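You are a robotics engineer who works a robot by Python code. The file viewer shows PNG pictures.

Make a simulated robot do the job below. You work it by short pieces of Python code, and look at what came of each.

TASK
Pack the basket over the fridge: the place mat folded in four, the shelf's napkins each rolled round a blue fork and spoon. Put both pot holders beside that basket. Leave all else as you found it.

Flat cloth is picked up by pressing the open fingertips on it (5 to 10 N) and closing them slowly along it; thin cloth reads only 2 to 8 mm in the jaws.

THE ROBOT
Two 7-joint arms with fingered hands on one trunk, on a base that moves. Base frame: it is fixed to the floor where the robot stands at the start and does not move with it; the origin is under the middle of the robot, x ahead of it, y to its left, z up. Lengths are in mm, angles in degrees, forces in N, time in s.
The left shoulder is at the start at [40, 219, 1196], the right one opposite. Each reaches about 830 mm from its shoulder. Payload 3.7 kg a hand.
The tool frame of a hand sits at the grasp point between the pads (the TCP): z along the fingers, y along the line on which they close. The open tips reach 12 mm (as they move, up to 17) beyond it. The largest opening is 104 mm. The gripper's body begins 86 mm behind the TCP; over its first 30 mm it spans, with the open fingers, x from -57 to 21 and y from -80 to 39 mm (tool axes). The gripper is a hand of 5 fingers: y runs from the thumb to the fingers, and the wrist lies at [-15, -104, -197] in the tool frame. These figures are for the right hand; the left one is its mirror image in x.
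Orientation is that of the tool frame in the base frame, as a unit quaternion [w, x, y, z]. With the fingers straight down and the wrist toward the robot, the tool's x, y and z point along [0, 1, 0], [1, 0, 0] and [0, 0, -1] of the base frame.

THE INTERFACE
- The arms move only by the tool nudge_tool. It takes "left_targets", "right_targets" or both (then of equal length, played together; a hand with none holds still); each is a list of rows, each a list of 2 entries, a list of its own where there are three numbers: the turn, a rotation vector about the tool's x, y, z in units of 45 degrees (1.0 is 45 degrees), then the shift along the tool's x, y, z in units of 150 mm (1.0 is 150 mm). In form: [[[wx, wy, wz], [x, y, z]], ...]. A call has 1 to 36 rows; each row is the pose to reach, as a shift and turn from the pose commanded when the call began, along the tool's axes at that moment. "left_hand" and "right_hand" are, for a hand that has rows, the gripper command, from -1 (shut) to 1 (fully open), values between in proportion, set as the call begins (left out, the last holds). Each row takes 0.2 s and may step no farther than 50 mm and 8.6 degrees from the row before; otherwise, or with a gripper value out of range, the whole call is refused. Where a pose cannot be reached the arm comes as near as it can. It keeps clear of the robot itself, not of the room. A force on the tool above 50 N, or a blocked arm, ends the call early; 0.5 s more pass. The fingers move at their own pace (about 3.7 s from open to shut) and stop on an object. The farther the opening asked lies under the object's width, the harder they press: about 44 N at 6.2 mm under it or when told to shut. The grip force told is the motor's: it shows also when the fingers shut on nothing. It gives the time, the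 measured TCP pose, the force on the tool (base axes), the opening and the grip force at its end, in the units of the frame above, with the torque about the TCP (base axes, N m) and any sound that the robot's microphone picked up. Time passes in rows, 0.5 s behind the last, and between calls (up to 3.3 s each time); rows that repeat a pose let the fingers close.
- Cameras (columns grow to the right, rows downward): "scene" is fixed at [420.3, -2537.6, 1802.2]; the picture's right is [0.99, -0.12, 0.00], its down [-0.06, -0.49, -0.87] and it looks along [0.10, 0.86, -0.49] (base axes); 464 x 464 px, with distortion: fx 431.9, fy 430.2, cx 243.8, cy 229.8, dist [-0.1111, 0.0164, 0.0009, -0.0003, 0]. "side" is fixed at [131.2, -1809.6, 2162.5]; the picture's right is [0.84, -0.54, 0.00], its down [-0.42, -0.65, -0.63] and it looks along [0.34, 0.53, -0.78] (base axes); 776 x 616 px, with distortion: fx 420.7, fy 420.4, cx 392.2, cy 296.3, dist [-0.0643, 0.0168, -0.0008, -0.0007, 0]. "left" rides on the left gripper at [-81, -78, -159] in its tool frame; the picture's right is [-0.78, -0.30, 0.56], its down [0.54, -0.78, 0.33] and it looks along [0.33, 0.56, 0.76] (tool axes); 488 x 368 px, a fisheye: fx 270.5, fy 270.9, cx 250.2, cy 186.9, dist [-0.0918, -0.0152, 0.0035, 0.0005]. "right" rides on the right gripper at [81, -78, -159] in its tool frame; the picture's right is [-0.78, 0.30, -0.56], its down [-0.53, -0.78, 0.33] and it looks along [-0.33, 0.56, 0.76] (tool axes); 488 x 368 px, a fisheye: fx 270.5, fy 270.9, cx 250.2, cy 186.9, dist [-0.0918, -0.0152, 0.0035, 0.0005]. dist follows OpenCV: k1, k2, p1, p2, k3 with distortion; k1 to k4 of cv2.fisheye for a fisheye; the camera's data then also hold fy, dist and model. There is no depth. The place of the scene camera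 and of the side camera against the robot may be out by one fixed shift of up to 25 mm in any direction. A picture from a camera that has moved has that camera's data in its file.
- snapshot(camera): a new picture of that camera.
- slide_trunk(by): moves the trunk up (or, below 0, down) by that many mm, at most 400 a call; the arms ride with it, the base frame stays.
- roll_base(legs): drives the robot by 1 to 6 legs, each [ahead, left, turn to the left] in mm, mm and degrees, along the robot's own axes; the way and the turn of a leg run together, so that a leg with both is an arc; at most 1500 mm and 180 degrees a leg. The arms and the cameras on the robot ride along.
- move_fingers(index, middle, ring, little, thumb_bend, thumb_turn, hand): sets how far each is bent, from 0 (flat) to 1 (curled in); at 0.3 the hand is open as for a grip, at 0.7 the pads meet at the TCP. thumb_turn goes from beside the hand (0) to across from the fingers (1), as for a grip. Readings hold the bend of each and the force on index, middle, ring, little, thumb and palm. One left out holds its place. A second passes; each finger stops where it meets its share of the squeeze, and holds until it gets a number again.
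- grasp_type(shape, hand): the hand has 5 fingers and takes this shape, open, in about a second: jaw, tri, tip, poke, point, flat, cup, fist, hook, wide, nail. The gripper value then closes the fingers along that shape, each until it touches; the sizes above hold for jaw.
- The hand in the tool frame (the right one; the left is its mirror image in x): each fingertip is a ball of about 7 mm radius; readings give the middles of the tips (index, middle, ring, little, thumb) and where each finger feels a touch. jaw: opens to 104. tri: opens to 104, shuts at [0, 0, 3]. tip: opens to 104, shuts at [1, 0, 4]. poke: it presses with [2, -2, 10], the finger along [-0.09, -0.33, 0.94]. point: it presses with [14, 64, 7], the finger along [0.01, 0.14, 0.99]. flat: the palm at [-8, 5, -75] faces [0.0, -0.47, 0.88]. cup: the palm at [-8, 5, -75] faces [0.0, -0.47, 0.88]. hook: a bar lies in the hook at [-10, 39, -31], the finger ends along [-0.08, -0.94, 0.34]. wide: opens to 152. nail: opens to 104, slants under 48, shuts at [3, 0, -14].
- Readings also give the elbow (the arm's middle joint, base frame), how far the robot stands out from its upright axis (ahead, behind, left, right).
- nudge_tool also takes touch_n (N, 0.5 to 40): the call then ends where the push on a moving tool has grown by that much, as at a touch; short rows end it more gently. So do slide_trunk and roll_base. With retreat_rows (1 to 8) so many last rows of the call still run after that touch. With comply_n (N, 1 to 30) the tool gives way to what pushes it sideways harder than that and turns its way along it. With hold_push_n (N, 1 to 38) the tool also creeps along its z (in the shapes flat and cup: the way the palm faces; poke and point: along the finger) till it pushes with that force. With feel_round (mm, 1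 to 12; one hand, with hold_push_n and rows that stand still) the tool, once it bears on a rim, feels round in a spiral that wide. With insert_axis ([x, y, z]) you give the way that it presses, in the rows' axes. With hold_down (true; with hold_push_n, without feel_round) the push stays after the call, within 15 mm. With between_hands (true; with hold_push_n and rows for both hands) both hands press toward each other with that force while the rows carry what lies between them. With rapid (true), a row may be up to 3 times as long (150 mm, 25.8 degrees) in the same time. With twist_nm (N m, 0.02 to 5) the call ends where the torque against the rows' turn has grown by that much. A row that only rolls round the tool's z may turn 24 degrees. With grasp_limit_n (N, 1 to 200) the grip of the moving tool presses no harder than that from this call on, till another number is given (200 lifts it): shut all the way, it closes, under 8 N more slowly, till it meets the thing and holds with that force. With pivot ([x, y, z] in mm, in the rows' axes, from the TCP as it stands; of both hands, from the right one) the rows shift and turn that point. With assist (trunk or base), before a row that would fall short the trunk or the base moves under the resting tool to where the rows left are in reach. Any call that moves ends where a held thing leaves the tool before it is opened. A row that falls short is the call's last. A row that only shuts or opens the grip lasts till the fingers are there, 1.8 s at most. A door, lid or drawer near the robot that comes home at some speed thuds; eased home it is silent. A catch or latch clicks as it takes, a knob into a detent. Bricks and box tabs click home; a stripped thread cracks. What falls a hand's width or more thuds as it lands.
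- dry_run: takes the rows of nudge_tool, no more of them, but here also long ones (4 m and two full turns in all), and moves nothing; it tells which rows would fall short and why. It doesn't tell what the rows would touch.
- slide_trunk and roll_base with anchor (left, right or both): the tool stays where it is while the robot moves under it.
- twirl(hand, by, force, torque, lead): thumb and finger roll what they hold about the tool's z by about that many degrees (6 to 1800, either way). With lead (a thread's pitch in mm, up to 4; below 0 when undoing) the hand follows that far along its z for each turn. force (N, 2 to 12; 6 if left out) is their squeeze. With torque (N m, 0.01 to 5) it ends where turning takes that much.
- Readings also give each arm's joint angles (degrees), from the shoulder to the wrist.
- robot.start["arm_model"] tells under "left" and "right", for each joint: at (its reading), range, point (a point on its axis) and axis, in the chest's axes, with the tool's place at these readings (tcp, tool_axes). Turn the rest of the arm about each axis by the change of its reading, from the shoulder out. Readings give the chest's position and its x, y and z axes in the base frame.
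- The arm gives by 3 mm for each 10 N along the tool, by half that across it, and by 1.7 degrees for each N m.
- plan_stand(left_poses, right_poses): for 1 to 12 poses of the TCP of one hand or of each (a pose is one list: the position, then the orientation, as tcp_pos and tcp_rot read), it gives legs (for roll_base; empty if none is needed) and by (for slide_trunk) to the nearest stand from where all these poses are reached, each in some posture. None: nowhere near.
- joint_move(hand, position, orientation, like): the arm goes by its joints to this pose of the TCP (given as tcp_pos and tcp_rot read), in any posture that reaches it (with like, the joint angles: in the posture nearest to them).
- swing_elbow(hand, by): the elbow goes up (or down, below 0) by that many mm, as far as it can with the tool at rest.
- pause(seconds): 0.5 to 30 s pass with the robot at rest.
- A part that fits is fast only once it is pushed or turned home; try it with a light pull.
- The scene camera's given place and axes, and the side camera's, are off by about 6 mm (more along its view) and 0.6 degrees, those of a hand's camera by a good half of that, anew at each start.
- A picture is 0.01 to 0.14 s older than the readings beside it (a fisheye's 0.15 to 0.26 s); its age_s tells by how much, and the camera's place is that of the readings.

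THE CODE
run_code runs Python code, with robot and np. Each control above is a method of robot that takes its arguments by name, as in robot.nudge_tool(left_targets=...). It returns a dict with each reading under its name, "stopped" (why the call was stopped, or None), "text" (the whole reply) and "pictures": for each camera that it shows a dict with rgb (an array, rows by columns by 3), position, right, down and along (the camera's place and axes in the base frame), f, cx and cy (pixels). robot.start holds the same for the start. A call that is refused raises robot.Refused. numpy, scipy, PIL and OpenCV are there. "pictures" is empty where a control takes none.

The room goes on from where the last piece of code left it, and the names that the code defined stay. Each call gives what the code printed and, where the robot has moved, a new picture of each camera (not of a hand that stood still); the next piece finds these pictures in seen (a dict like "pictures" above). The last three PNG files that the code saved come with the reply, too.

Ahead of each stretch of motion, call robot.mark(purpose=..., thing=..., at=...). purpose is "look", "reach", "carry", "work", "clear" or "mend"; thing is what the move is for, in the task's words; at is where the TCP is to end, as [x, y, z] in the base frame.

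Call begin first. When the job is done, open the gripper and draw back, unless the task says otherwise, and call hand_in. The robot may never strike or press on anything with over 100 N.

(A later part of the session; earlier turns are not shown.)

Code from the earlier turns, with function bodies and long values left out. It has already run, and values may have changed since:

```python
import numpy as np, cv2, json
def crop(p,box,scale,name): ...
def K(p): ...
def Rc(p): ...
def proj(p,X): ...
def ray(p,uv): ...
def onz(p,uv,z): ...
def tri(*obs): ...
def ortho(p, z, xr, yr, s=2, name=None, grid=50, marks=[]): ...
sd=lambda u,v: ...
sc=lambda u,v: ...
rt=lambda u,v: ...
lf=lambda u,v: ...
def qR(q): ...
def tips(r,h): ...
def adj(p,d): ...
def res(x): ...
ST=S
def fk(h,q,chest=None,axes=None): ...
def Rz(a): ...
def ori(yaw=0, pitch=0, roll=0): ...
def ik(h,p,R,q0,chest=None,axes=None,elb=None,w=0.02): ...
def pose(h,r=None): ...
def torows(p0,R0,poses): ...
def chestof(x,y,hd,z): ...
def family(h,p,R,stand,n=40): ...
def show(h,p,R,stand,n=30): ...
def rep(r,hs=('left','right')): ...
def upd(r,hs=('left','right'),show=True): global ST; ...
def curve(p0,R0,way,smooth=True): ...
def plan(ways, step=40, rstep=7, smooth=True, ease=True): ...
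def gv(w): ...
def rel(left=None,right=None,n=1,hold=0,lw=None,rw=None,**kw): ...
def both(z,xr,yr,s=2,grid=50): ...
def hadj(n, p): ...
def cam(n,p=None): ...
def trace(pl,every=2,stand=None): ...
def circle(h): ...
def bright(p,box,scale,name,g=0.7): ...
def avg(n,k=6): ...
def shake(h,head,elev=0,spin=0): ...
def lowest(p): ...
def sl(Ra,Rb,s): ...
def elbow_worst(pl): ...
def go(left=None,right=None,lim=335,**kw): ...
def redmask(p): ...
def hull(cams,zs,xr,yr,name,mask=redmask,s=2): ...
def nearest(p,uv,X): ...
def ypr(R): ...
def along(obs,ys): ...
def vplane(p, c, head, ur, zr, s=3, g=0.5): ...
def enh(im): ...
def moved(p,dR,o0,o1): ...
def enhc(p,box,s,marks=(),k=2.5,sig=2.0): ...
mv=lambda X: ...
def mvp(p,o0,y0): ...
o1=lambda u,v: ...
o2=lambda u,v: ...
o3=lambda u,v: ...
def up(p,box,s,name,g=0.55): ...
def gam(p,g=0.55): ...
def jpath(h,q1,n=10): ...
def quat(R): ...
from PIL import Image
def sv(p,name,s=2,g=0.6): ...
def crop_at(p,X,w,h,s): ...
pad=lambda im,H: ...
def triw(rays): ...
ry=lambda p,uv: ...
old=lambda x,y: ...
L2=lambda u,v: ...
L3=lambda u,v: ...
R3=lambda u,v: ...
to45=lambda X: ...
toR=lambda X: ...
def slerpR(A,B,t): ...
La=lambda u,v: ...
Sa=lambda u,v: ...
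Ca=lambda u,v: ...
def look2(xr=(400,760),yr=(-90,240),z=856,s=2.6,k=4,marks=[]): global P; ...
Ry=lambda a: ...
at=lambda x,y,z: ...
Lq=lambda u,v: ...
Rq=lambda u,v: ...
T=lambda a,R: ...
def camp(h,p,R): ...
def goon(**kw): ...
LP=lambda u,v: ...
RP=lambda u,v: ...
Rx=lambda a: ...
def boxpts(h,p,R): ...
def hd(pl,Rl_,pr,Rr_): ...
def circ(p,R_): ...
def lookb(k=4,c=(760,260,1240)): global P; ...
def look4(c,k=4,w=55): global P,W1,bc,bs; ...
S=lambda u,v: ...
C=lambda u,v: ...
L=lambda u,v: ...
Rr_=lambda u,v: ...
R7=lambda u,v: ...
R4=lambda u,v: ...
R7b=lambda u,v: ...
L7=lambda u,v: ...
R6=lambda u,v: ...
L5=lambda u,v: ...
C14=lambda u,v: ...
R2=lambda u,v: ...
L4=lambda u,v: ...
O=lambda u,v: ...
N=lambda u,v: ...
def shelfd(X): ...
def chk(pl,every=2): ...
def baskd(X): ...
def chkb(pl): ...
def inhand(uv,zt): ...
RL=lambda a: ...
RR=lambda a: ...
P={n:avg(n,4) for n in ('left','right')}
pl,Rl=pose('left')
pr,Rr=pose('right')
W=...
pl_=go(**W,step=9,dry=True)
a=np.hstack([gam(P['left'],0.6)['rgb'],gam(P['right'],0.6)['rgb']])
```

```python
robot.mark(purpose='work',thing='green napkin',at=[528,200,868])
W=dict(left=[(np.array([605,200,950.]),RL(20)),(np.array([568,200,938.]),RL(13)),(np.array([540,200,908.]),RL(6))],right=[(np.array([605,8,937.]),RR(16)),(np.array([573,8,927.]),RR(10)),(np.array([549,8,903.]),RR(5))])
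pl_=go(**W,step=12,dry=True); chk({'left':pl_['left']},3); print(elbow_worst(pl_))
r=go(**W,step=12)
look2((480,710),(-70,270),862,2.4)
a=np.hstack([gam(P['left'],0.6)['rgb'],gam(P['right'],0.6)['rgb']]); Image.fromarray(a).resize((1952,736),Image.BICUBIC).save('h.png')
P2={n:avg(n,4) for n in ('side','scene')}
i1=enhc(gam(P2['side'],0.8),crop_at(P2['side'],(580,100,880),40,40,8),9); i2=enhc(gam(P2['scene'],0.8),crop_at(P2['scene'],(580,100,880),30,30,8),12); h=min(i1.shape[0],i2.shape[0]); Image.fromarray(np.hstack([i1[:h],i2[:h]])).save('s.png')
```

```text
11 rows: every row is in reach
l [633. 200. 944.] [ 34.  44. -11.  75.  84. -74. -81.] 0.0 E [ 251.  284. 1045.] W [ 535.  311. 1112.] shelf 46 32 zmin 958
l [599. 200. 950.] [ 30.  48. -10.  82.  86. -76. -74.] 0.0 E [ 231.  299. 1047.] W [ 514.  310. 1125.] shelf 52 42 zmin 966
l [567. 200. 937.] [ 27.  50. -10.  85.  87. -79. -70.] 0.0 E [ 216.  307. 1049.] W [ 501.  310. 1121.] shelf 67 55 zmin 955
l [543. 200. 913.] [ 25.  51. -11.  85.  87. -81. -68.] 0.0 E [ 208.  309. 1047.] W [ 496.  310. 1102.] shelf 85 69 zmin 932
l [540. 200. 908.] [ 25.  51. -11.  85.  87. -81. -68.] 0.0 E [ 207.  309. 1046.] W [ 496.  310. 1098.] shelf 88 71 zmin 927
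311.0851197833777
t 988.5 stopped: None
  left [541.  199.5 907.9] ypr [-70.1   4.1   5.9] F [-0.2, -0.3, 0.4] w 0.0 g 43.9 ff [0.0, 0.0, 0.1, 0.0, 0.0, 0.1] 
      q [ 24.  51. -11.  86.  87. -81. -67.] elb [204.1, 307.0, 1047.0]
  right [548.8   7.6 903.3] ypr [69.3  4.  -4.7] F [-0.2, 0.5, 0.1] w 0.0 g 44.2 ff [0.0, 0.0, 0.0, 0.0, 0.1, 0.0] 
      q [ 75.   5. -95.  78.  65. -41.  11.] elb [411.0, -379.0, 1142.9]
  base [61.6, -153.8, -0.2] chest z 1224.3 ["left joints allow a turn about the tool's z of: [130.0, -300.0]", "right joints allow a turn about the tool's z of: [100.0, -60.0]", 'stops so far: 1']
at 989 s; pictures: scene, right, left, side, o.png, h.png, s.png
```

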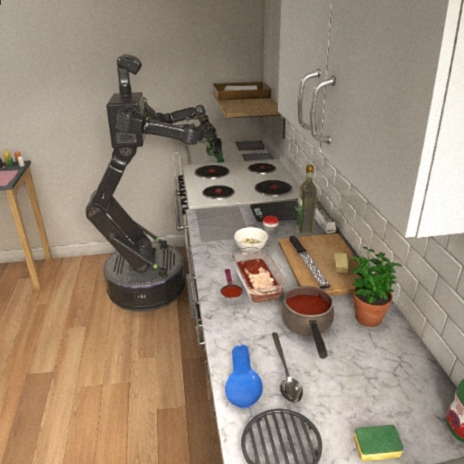

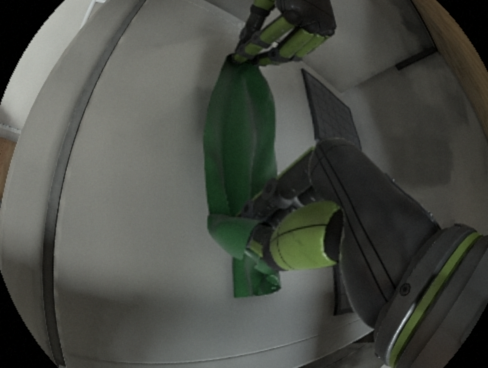

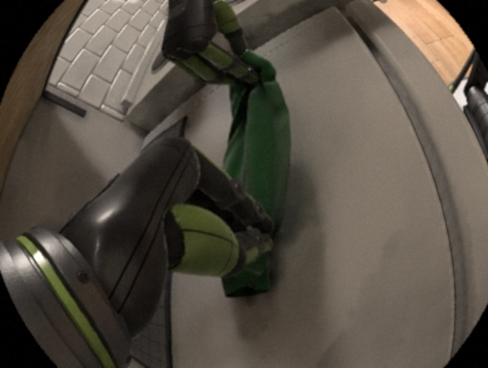

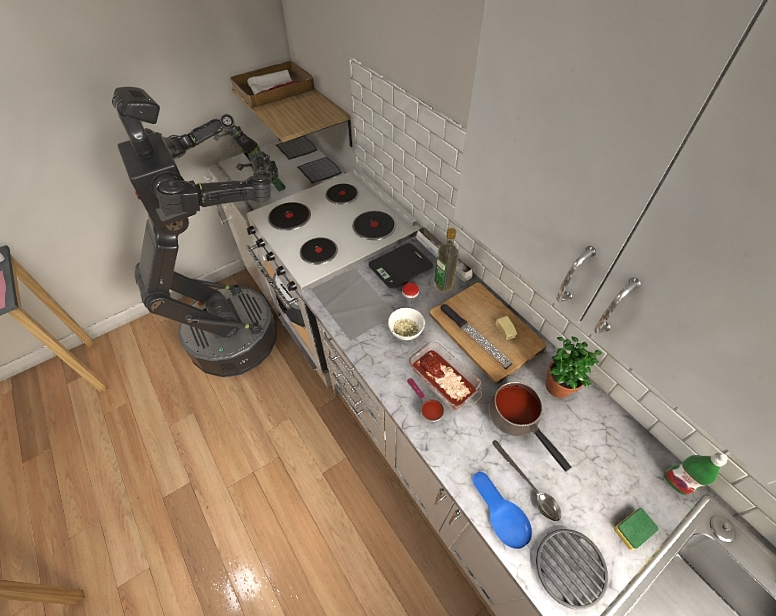

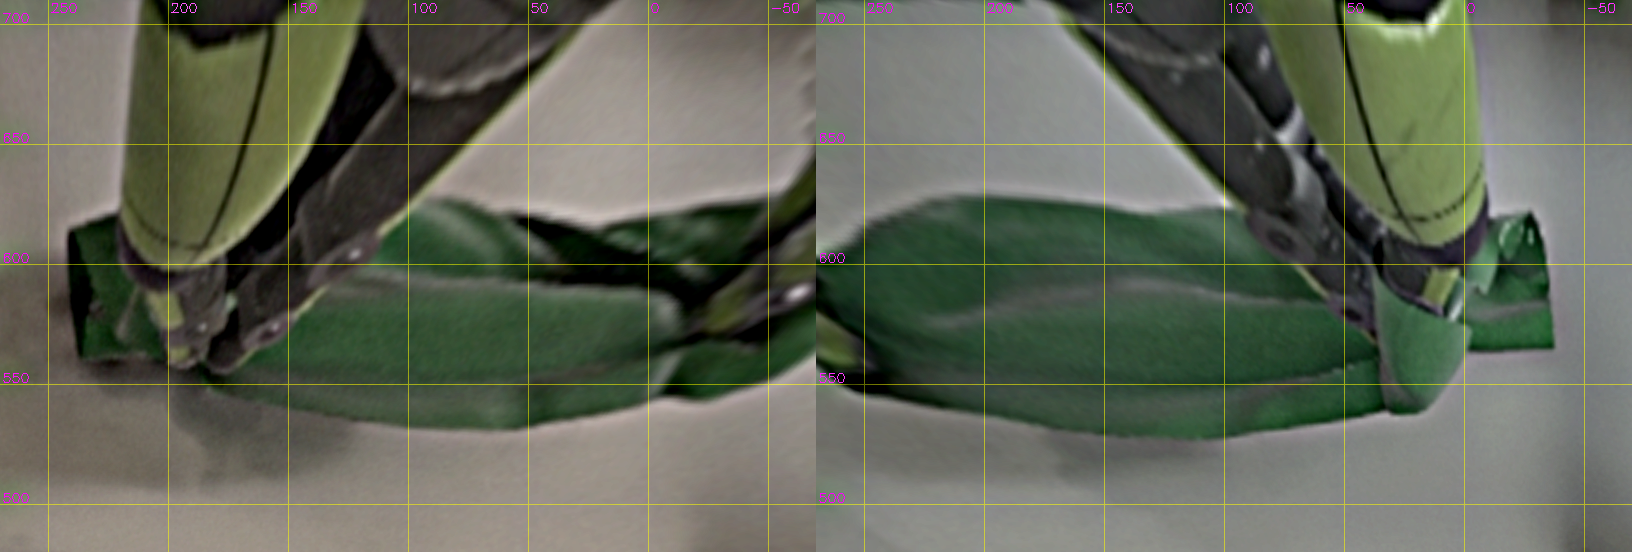

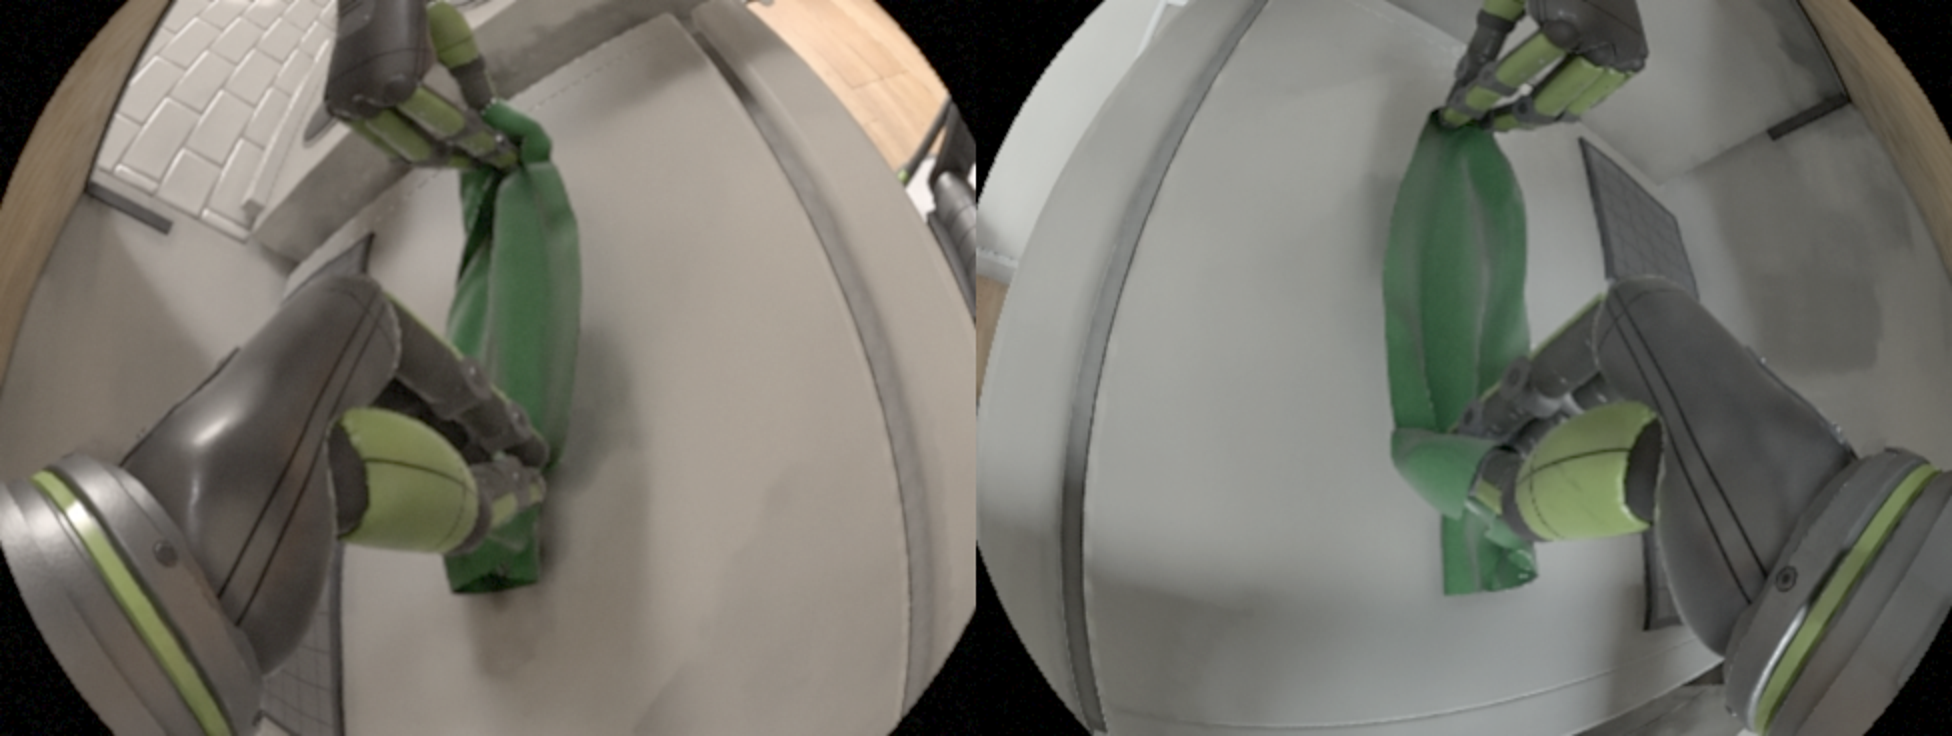

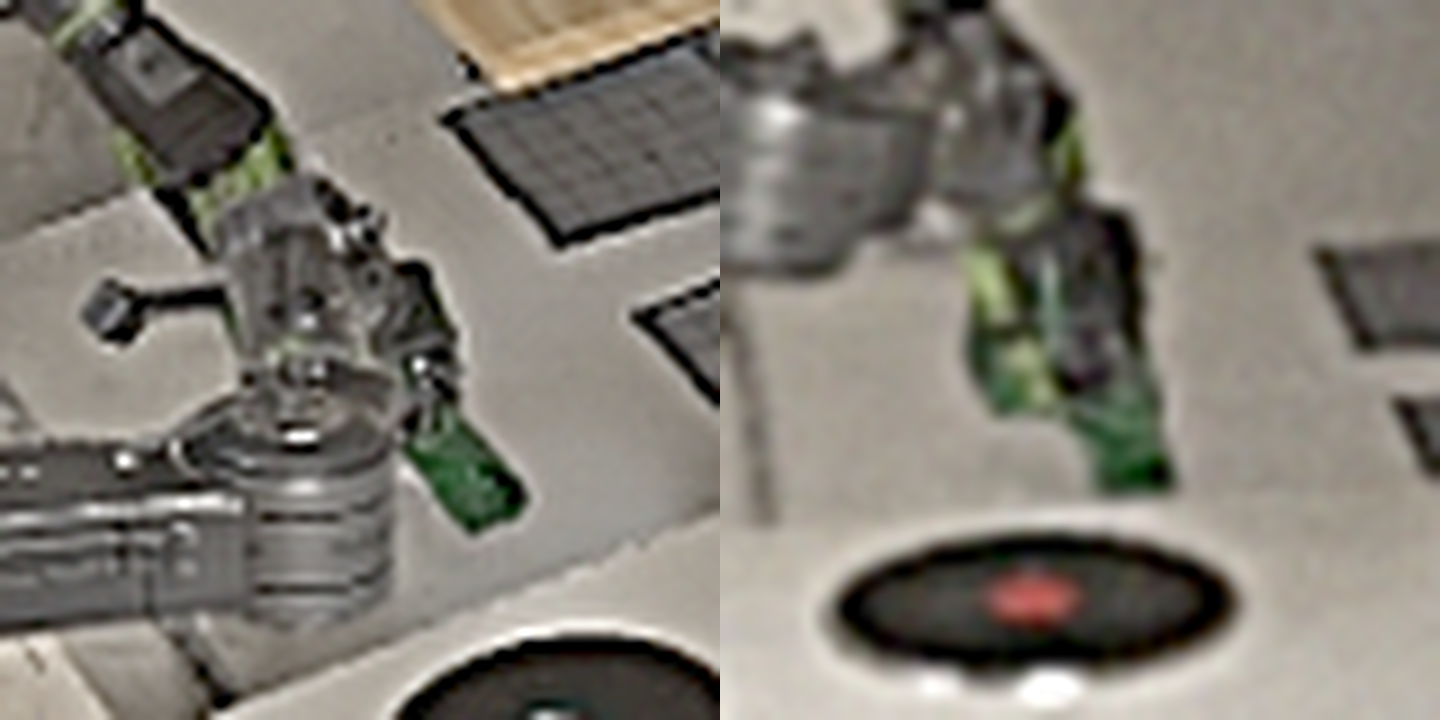

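```python
W=dict(left=[(np.array([527,200,888.]),RL(3)),(np.array([522,200,868.]),RL(2))],right=[(np.array([537,8,886.]),RR(3)),(np.array([533,8,870.]),RR(2))])
r=go(**W,step=9)
look2((480,710),(-70,270),862,2.4)
a=np.hstack([gam(P['left'],0.6)['rgb'],gam(P['right'],0.6)['rgb']]); Image.fromarray(a).resize((1952,736),Image.BICUBIC).save('h.png')
```

```text
t 990.4 stopped: None
  left [521.9 200.4 867.5] ypr [-70.1   2.8   2. ] F [0.0, -0.2, 0.5] w 0.0 g 43.6 ff [0.0, 0.0, 0.0, 0.1, 0.1, 0.0] 
      q [ 21.  50. -12.  83.  87. -80. -69.] elb [196.1, 303.9, 1037.0]
  right [532.6   8.6 869.6] ypr [69.1  2.8 -2. ] F [0.2, 0.4, 0.7] w 0.0 g 44.2 ff [0.0, 0.0, 0.0, 0.0, 0.0, 0.1] 
      q [ 72.   4. -96.  77.  65. -40.  10.] elb [404.9, -376.0, 1123.0]
  base [61.6, -153.8, -0.2] chest z 1224.3 ["left joints allow a turn about the tool's z of: [120.0, -290.0]", "right joints allow a turn about the tool's z of: [100.0, -60.0]", 'stops so far: 1']
at 990 s; pictures: scene, right, left, side, o.png, h.png
```

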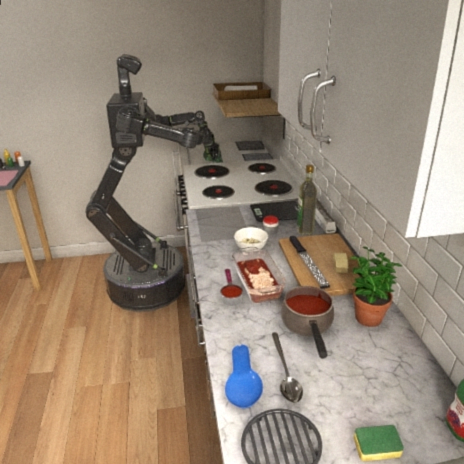

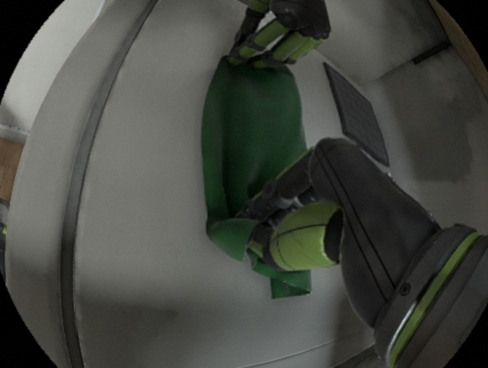

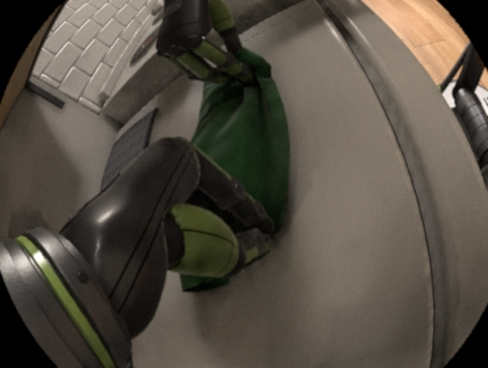

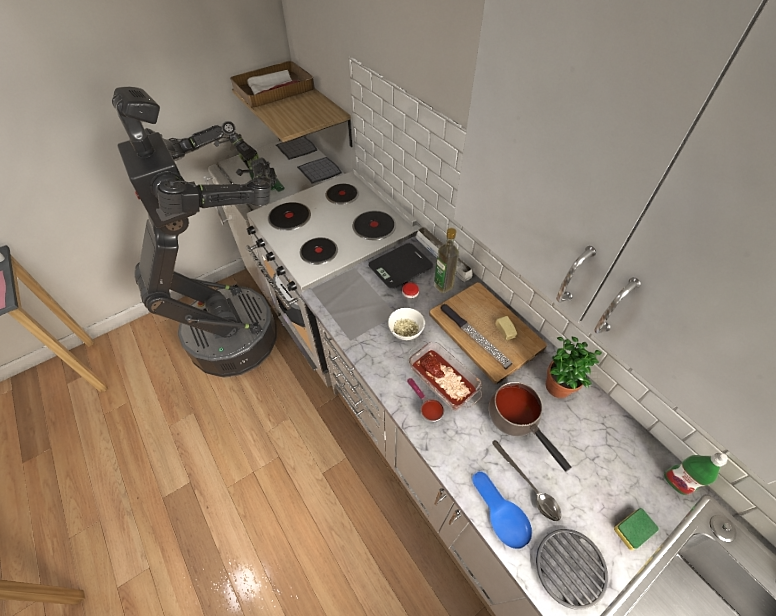

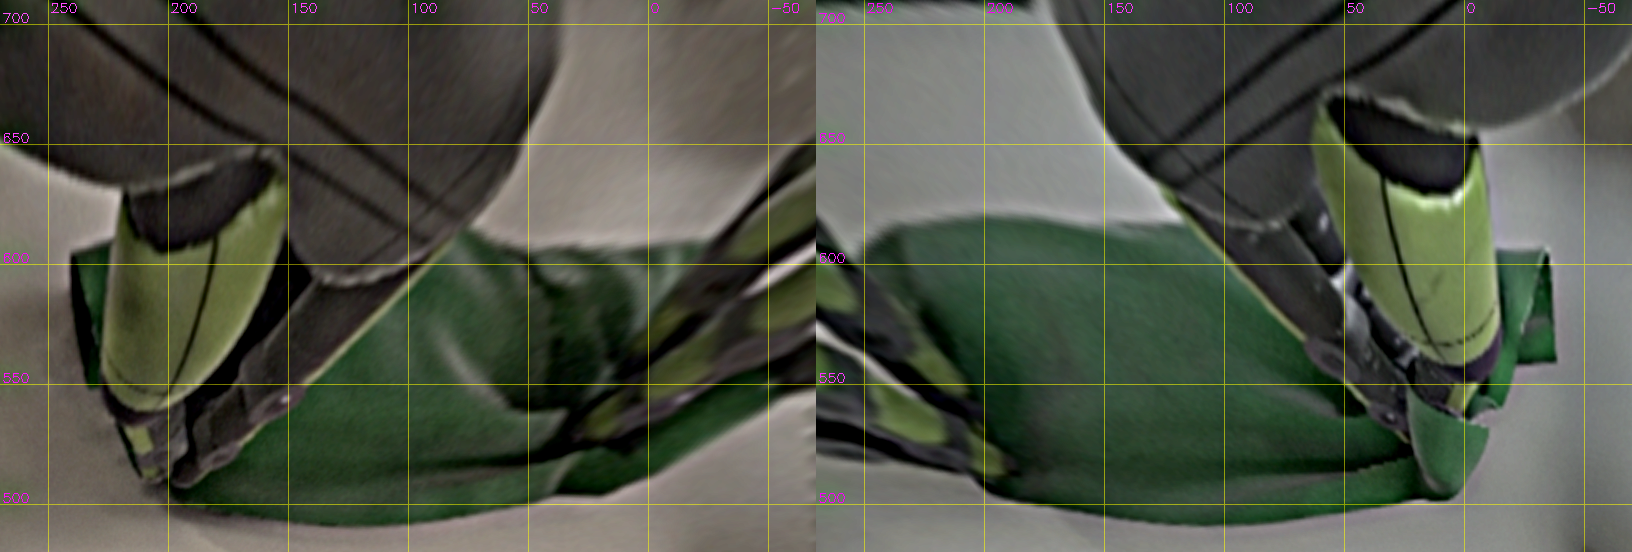

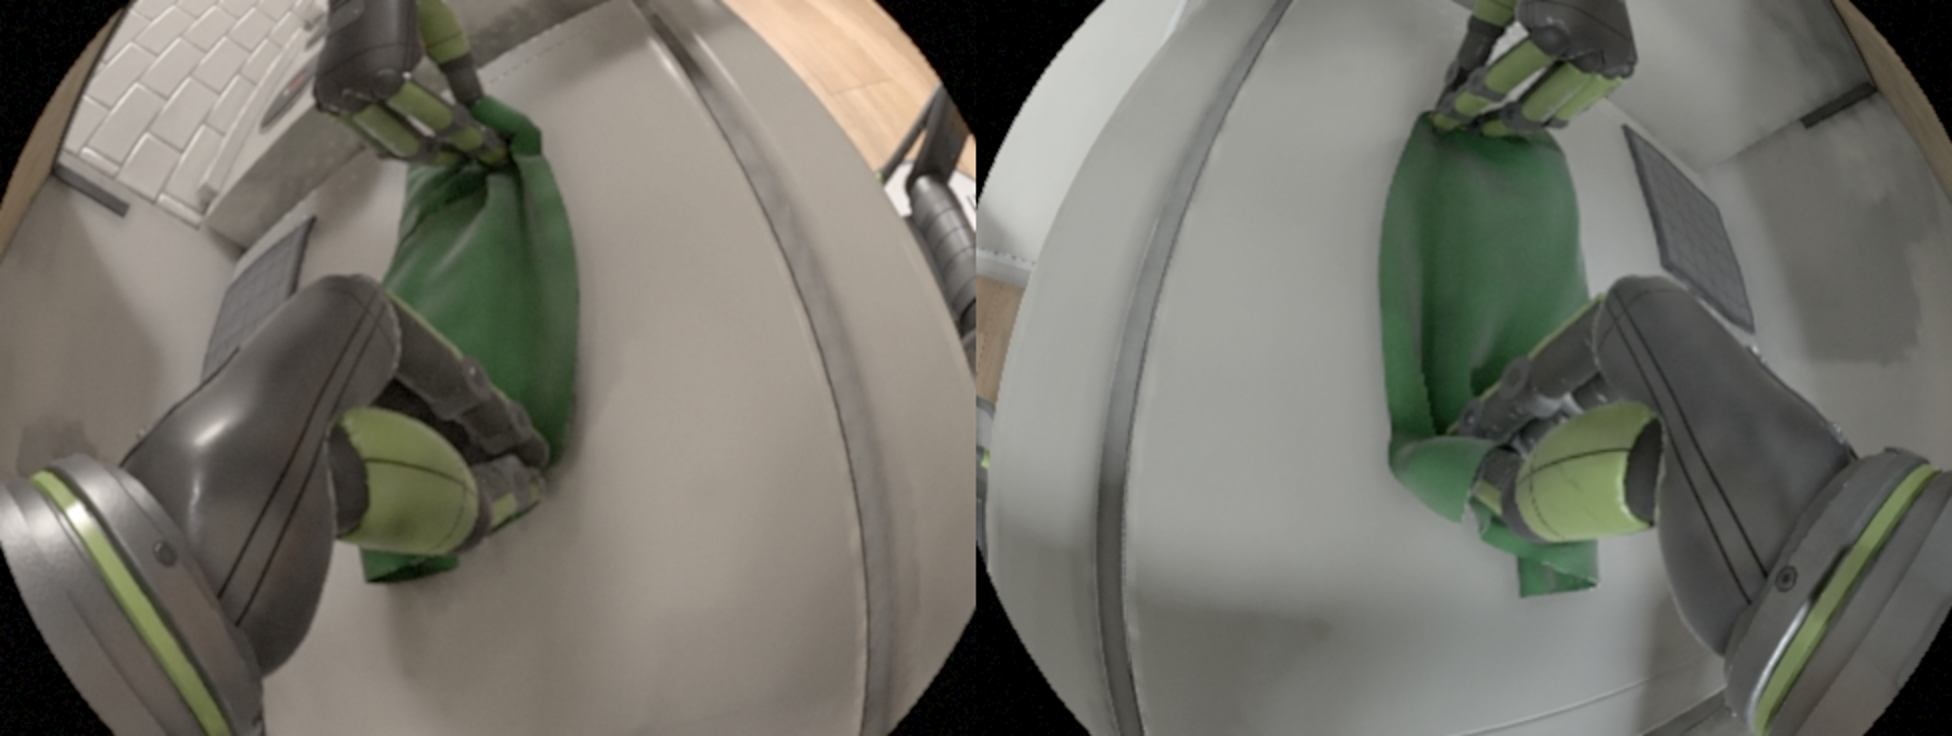

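```python
robot.mark(purpose='clear',thing='green napkin',at=[522,200,900])
r=rel(left=(0,0,0),right=(0,0,0),hold=3,lw=24,rw=24)
robot.mark(purpose='reach',thing='green napkin roll',at=[570,212,910])
pl,Rl2=pose('left'); pr,Rr2=pose('right')
W=dict(left=[(pl+[-2,0,34],Rl2),(np.array([562,212,914.]),ori(-24,2,0))],right=[(pr+[-2,0,34],Rr2),(np.array([570,-18,914.]),ori(26,2,0))])
pl_=go(**W,step=20,dry=True); print(elbow_worst(pl_))
r=go(**W,step=20,lw=62,rw=60)
look2((460,690),(-70,270),860,2.4)
a=np.hstack([gam(P['left'],0.6)['rgb'],gam(P['right'],0.6)['rgb']]); Image.fromarray(a).resize((1952,736),Image.BICUBIC).save('h.png')
```

```text
t 992.0 stopped: None
  left [521.8 200.6 867.7] ypr [-70.2   2.8   2. ] F [-0.2, -0.2, 0.3] w 25.1 g 0.1 ff [0.1, 0.0, 0.0, 0.0, 0.0, 0.1] 
      q [ 21.  50. -12.  83.  87. -80. -69.] elb [196.1, 303.9, 1037.0]
  right [532.6   8.7 869.3] ypr [69.1  2.9 -2. ] F [0.1, 0.4, 0.5] w 24.5 g 0.1 ff [0.0, 0.0, 0.0, 0.1, 0.0, 0.0] 
      q [ 72.   4. -96.  77.  65. -40.  10.] elb [404.9, -376.0, 1123.0]
  base [61.6, -153.8, -0.2] chest z 1224.3 ["left joints allow a turn about the tool's z of: [120.0, -290.0]", "right joints allow a turn about the tool's z of: [100.0, -60.0]", 'stops so far: 1']
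10 rows: every row is in reach
321.8037175464262
t 994.4 stopped: None
  left [562.4 211.4 914.3] ypr [-23.9   2.1   0. ] F [-0.2, -0.4, 0.7] w 61.0 g 0.0 ff [0.1, 0.0, 0.0, 0.0, 0.1, 0.0] 
      q [ 17.  51.  -8.  98.  62. -68. -13.] elb [182.0, 309.8, 1038.8]
  right [569.8 -18.1 914.5] ypr [26.2  1.7 -0.3] F [0.2, 0.1, 0.6] w 60.1 g 0.0 ff [0.1, 0.1, 0.1, 0.1, 0.0, 0.1] 
      q [ 74.   2. -91.  82.  40. -66.  63.] elb [409.0, -366.9, 1135.1]
  base [61.6, -153.8, -0.2] chest z 1224.6 ["left joints allow a turn about the tool's z of: [160.0, -100.0]", "right joints allow a turn about the tool's z of: [70.0, -100.0]", 'stops so far: 1']
at 994 s; pictures: scene, right, left, side, o.png, h.png
```

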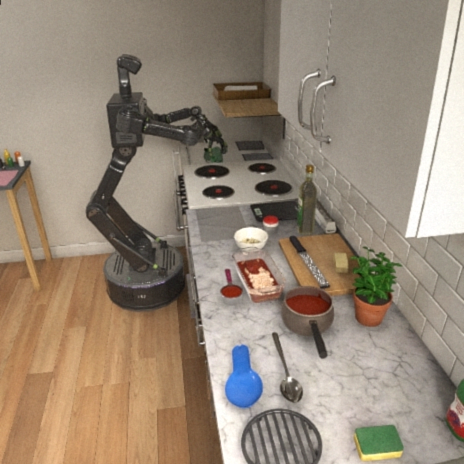

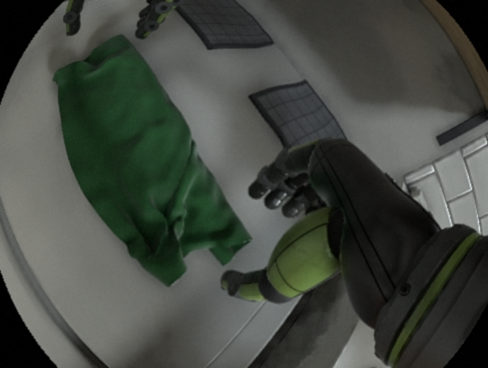

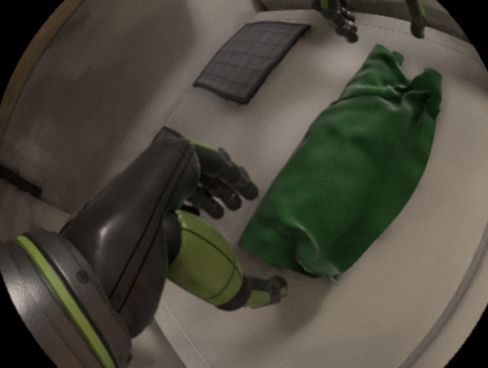

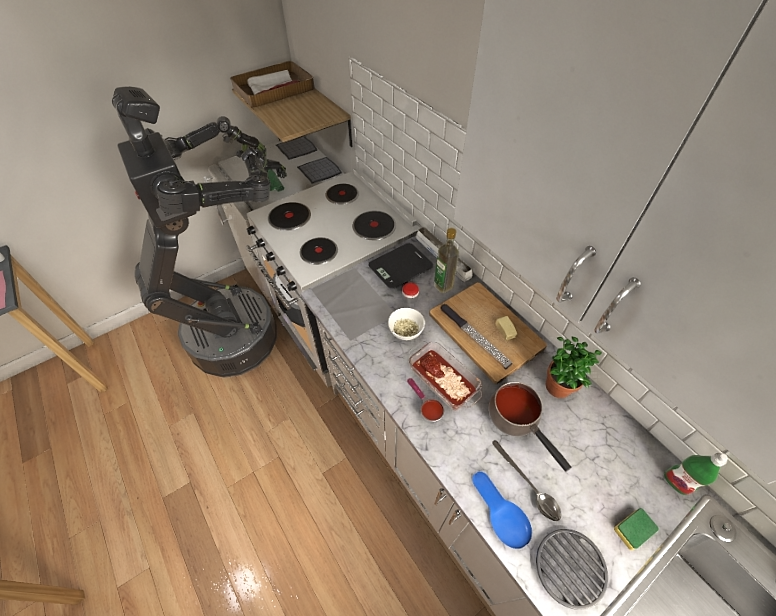

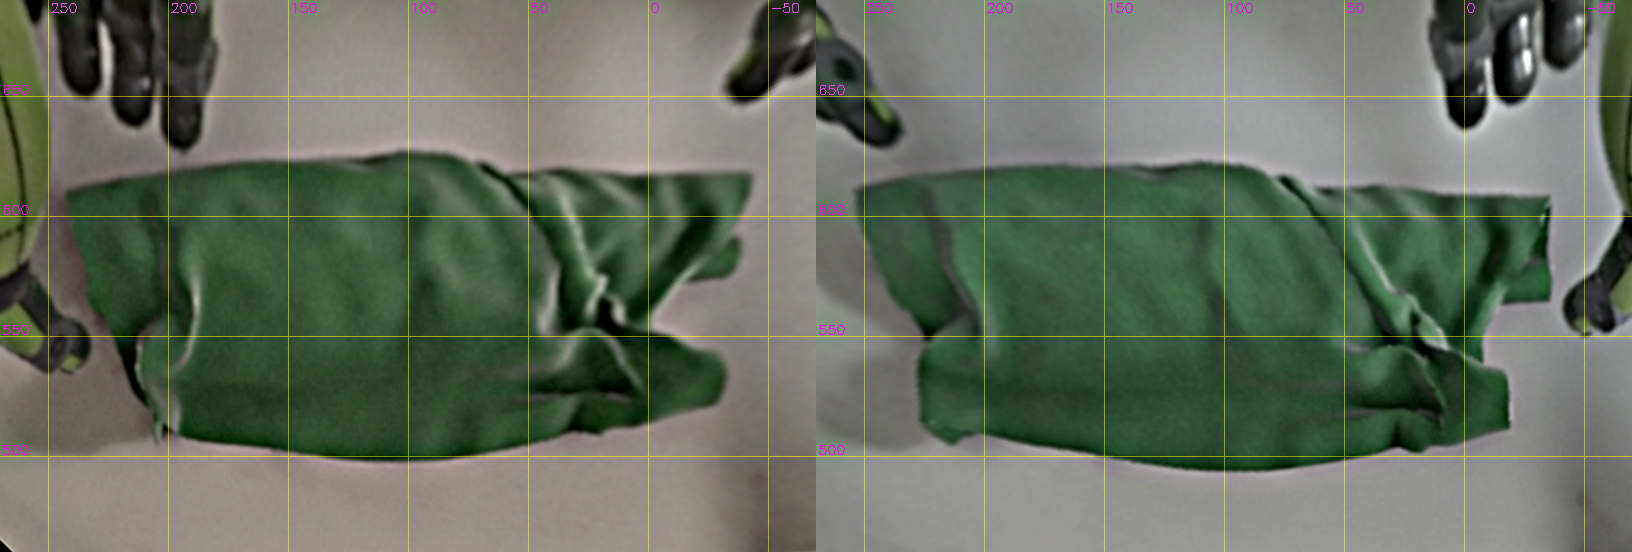

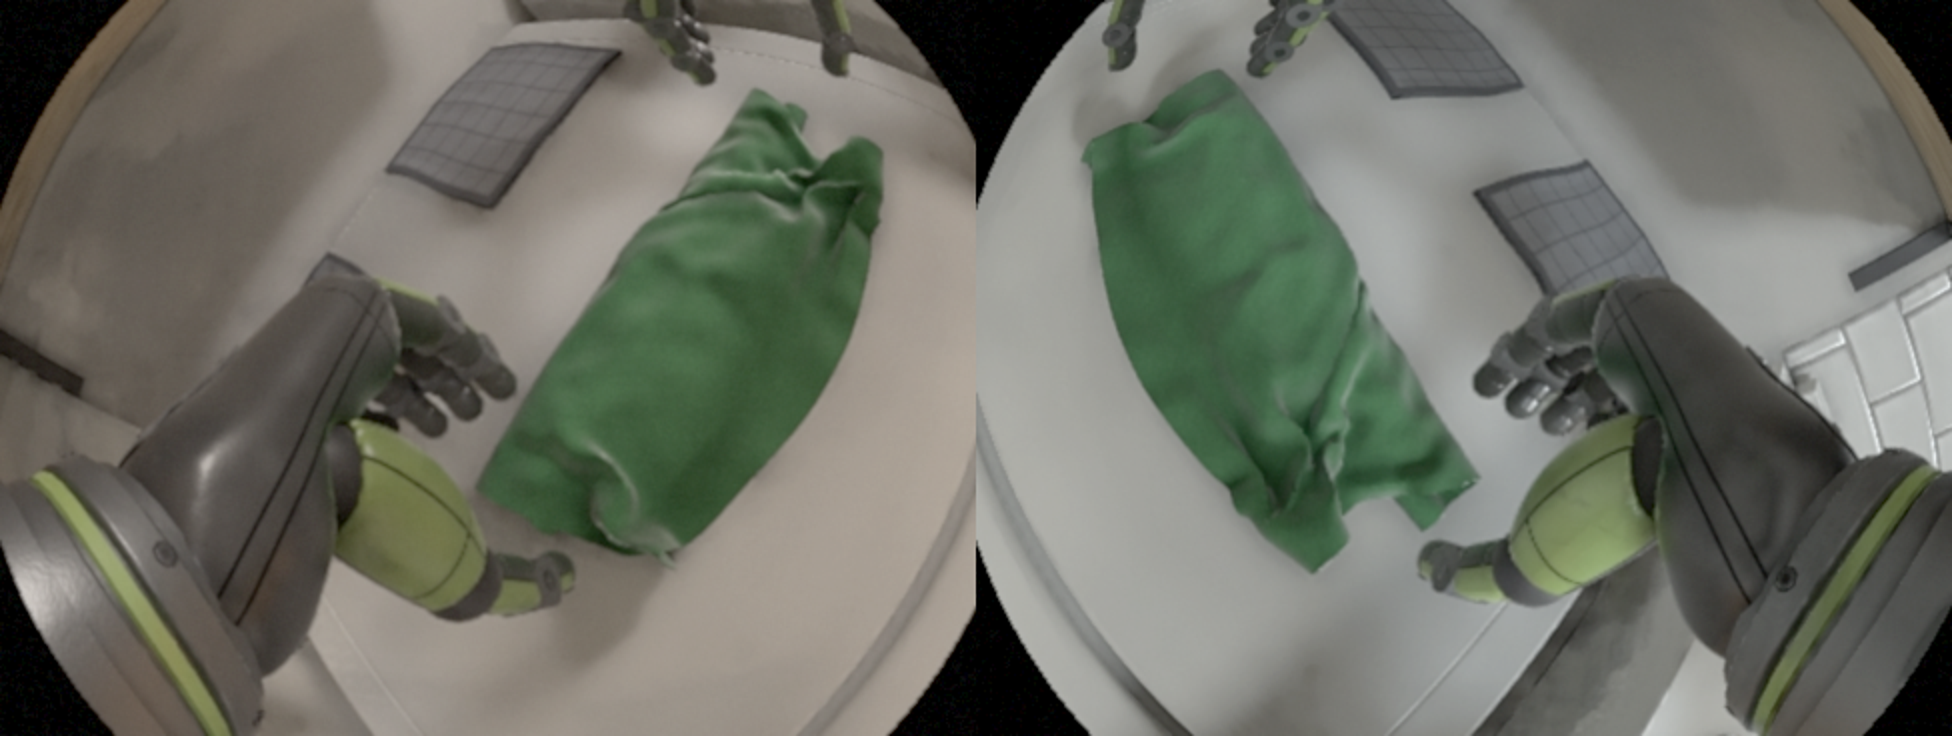

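```python
W=dict(left=[(np.array([583,214,888.]),ori(-12,1,-5))],right=[(np.array([586,-17,888.]),ori(9,1,5))])
r=go(**W,step=10,lw=62,rw=56)
tp=np.vstack([tips(ST,'left')[[0,1,2,4]],tips(ST,'right')[[0,1,2,4]]]); print(tp.round())
look2((480,670),(-70,270),857,2.5,marks=tp)
a=np.hstack([gam(P['left'],0.6)['rgb'],gam(P['right'],0.6)['rgb']]); Image.fromarray(a).resize((1952,736),Image.BICUBIC).save('h.png')
```

```text
t 996.0 stopped: None
  left [582.  214.4 887.9] ypr [-11.9   1.   -4.9] F [-0.4, -0.3, 0.6] w 61.0 g 0.1 ff [0.1, 0.1, 0.0, 0.0, 0.0, 0.0] 
      q [ 19.  47.  -9.  93.  55. -67.  -2.] elb [194.2, 292.9, 1024.2]
  right [586.1 -16.6 887.7] ypr [8.8 1.  5.2] F [0.0, 0.3, 0.4] w 55.3 g 0.1 ff [0.0, 0.1, 0.0, 0.0, 0.0, 0.1] 
      q [ 68.  -1. -89.  76.  33. -70.  78.] elb [399.0, -348.1, 1109.2]
  base [61.6, -153.8, -0.2] chest z 1224.6 ["left joints allow a turn about the tool's z of: [100.0, -100.0]", "right joints allow a turn about the tool's z of: [50.0, -100.0]", 'stops so far: 1']
[[618. 201. 885.]
 [621. 217. 884.]
 [625. 233. 886.]
 [544. 222. 884.]
 [619.  -5. 885.]
 [622. -22. 885.]
 [626. -37. 886.]
 [552. -22. 884.]]
at 996 s; pictures: scene, right, left, side, o.png, h.png
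```

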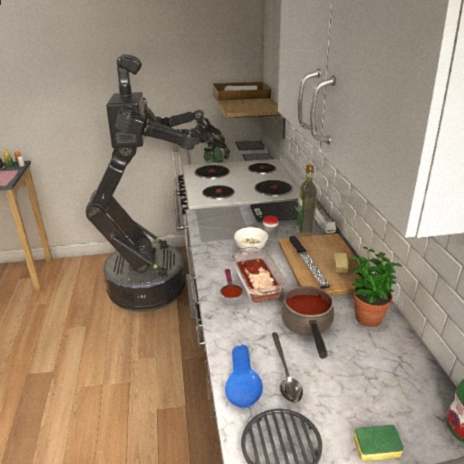

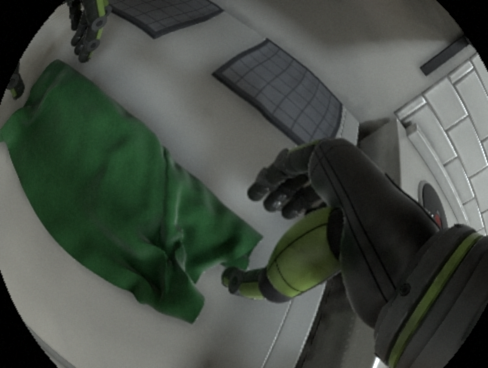

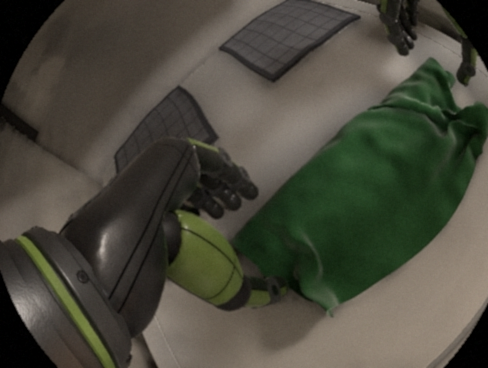

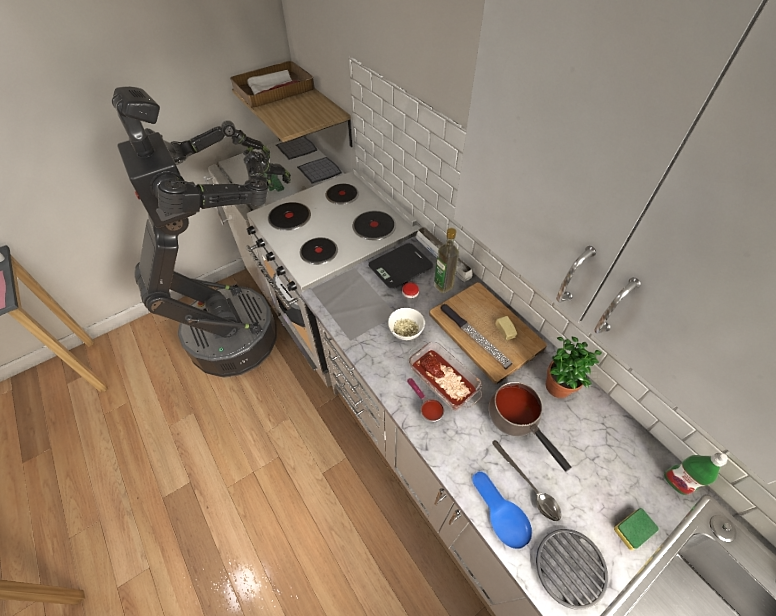

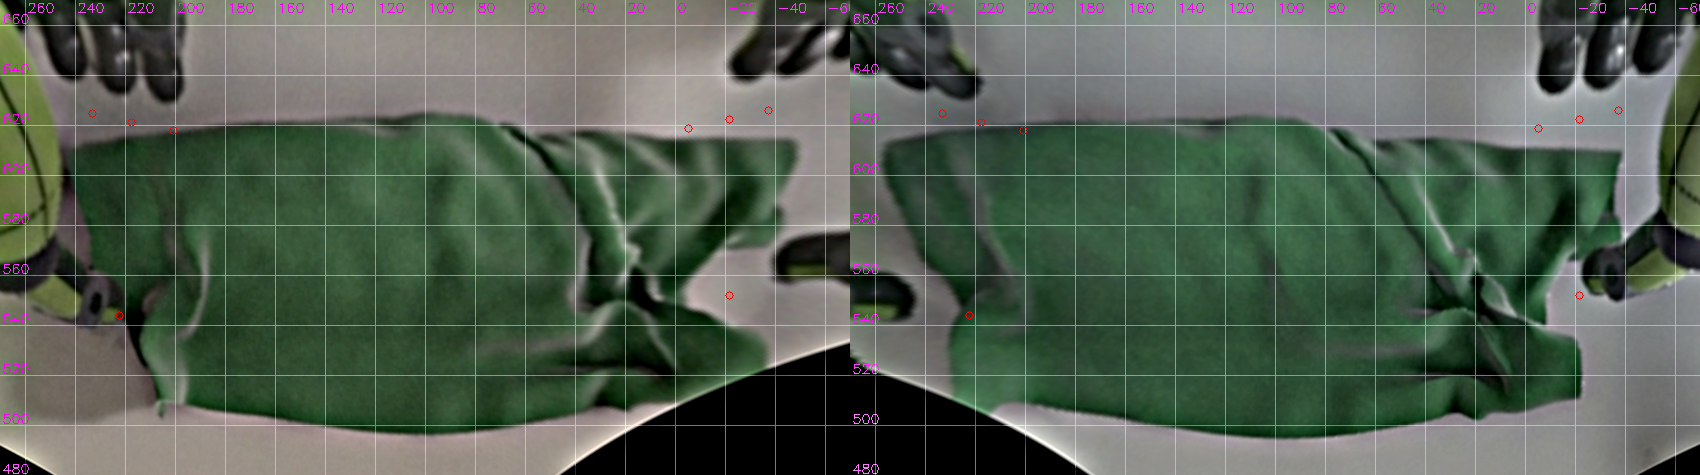

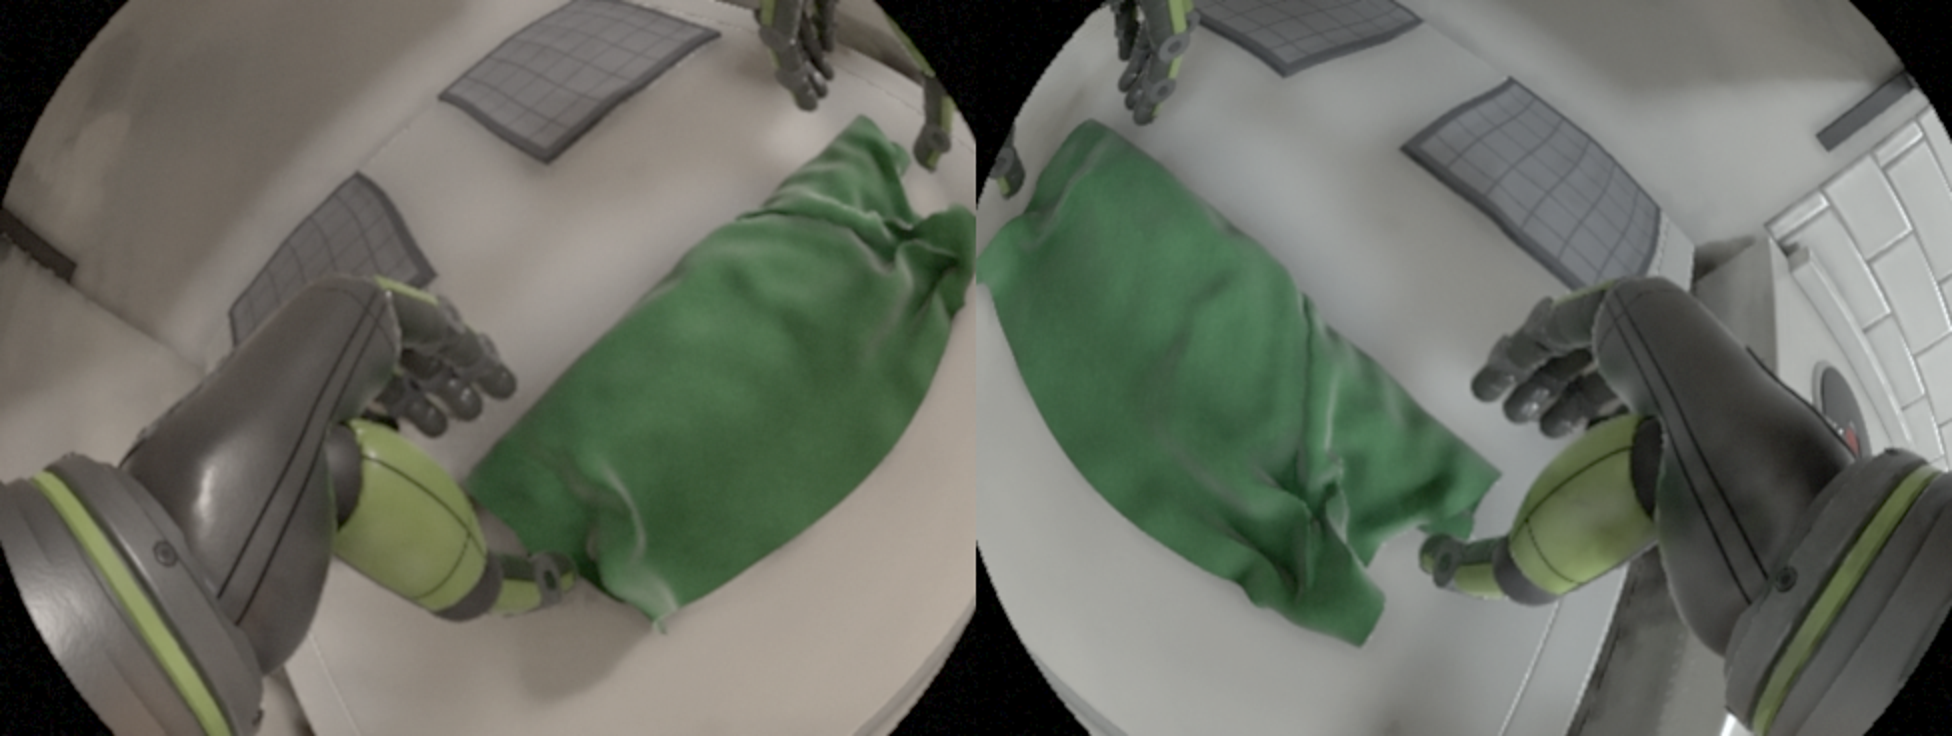

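```python
r=rel(left=(3,-2,-26),right=(1,1,-24),n=3,touch_n=3,lw=68,rw=56)
r=rel(left=(0,0,0),right=(0,0,0),hold=1,hold_push_n=4)
r=rel(left=(0,0,0),right=(0,0,0),hold=12,hold_push_n=4,lw=0,rw=0)
P={n:avg(n,4) for n in ('left','right')}
a=np.hstack([gam(P['left'],0.6)['rgb'],gam(P['right'],0.6)['rgb']]); Image.fromarray(a).resize((1952,736),Image.BICUBIC).save('h.png')
```

```text
t 998.1 stopped: None
  left [585.  211.9 862.2] ypr [-11.9   0.9  -4.9] F [-0.2, 0.0, 1.6] w 67.1 g 0.1 ff [0.0, 0.6, 0.1, 0.1, 0.0, 0.0] 
      q [ 19.  45. -10.  90.  54. -64.  -4.] elb [194.0, 285.0, 1015.0]
  right [588.3 -16.  863.7] ypr [8.8 1.  5.2] F [0.1, -0.1, 1.0] w 55.3 g 0.1 ff [0.0, 0.0, 0.1, 0.1, 0.0, 0.0] 
      q [ 67.  -2. -91.  72.  32. -66.  79.] elb [395.1, -343.9, 1101.0]
  base [61.6, -153.8, -0.2] chest z 1224.2 ["left joints allow a turn about the tool's z of: [90.0, -170.0]", "right joints allow a turn about the tool's z of: [50.0, -50.0]", 'stops so far: 1']
t 998.8 stopped: None
  left [585.  211.5 862.6] ypr [-12.1   1.2  -4.8] F [0.0, -0.9, 3.3] w 67.1 g 0.1 ff [0.0, 2.7, 0.1, 0.1, 0.0, 0.0] 
      q [ 19.  45. -10.  90.  54. -63.  -4.] elb [194.0, 285.0, 1015.0]
  right [588.1 -15.9 863.3] ypr [8.8 1.1 5.2] F [0.2, -0.1, 3.8] w 55.3 g 0.0 ff [0.0, 0.0, 0.0, 0.0, 3.3, 0.1] 
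      q [ 67.  -2. -91.  72.  32. -66.  79.] elb [394.9, -343.0, 1101.0]
  base [61.6, -153.8, -0.2] chest z 1224.2 ["left joints allow a turn about the tool's z of: [90.0, -170.0]", "right joints allow a turn about the tool's z of: [50.0, -50.0]", 'stops so far: 1']
t 1004.7 stopped: None
  left [584.8 212.8 862. ] ypr [-11.9   1.   -4.9] F [-0.5, 0.0, 3.9] w 0.0 g 43.8 ff [0.1, 0.1, 0.0, 0.0, 0.0, 0.0] 
      q [ 19.  45. -10.  90.  54. -63.  -4.] elb [194.0, 285.0, 1015.0]
  right [588.  -15.3 863.1] ypr [8.8 1.1 5.2] F [-0.3, -0.7, 5.3] w 0.0 g 43.9 ff [0.0, 0.1, 0.1, 0.0, 0.0, 0.1] 
      q [ 67.  -2. -91.  72.  32. -66.  79.] elb [394.8, -342.8, 1100.0]
  base [61.6, -153.8, -0.2] chest z 1224.2 ["left joints allow a turn about the tool's z of: [90.0, -170.0]", "right joints allow a turn about the tool's z of: [50.0, -50.0]", 'stops so far: 1']
at 1005 s; pictures: scene, right, left, side, h.png
```

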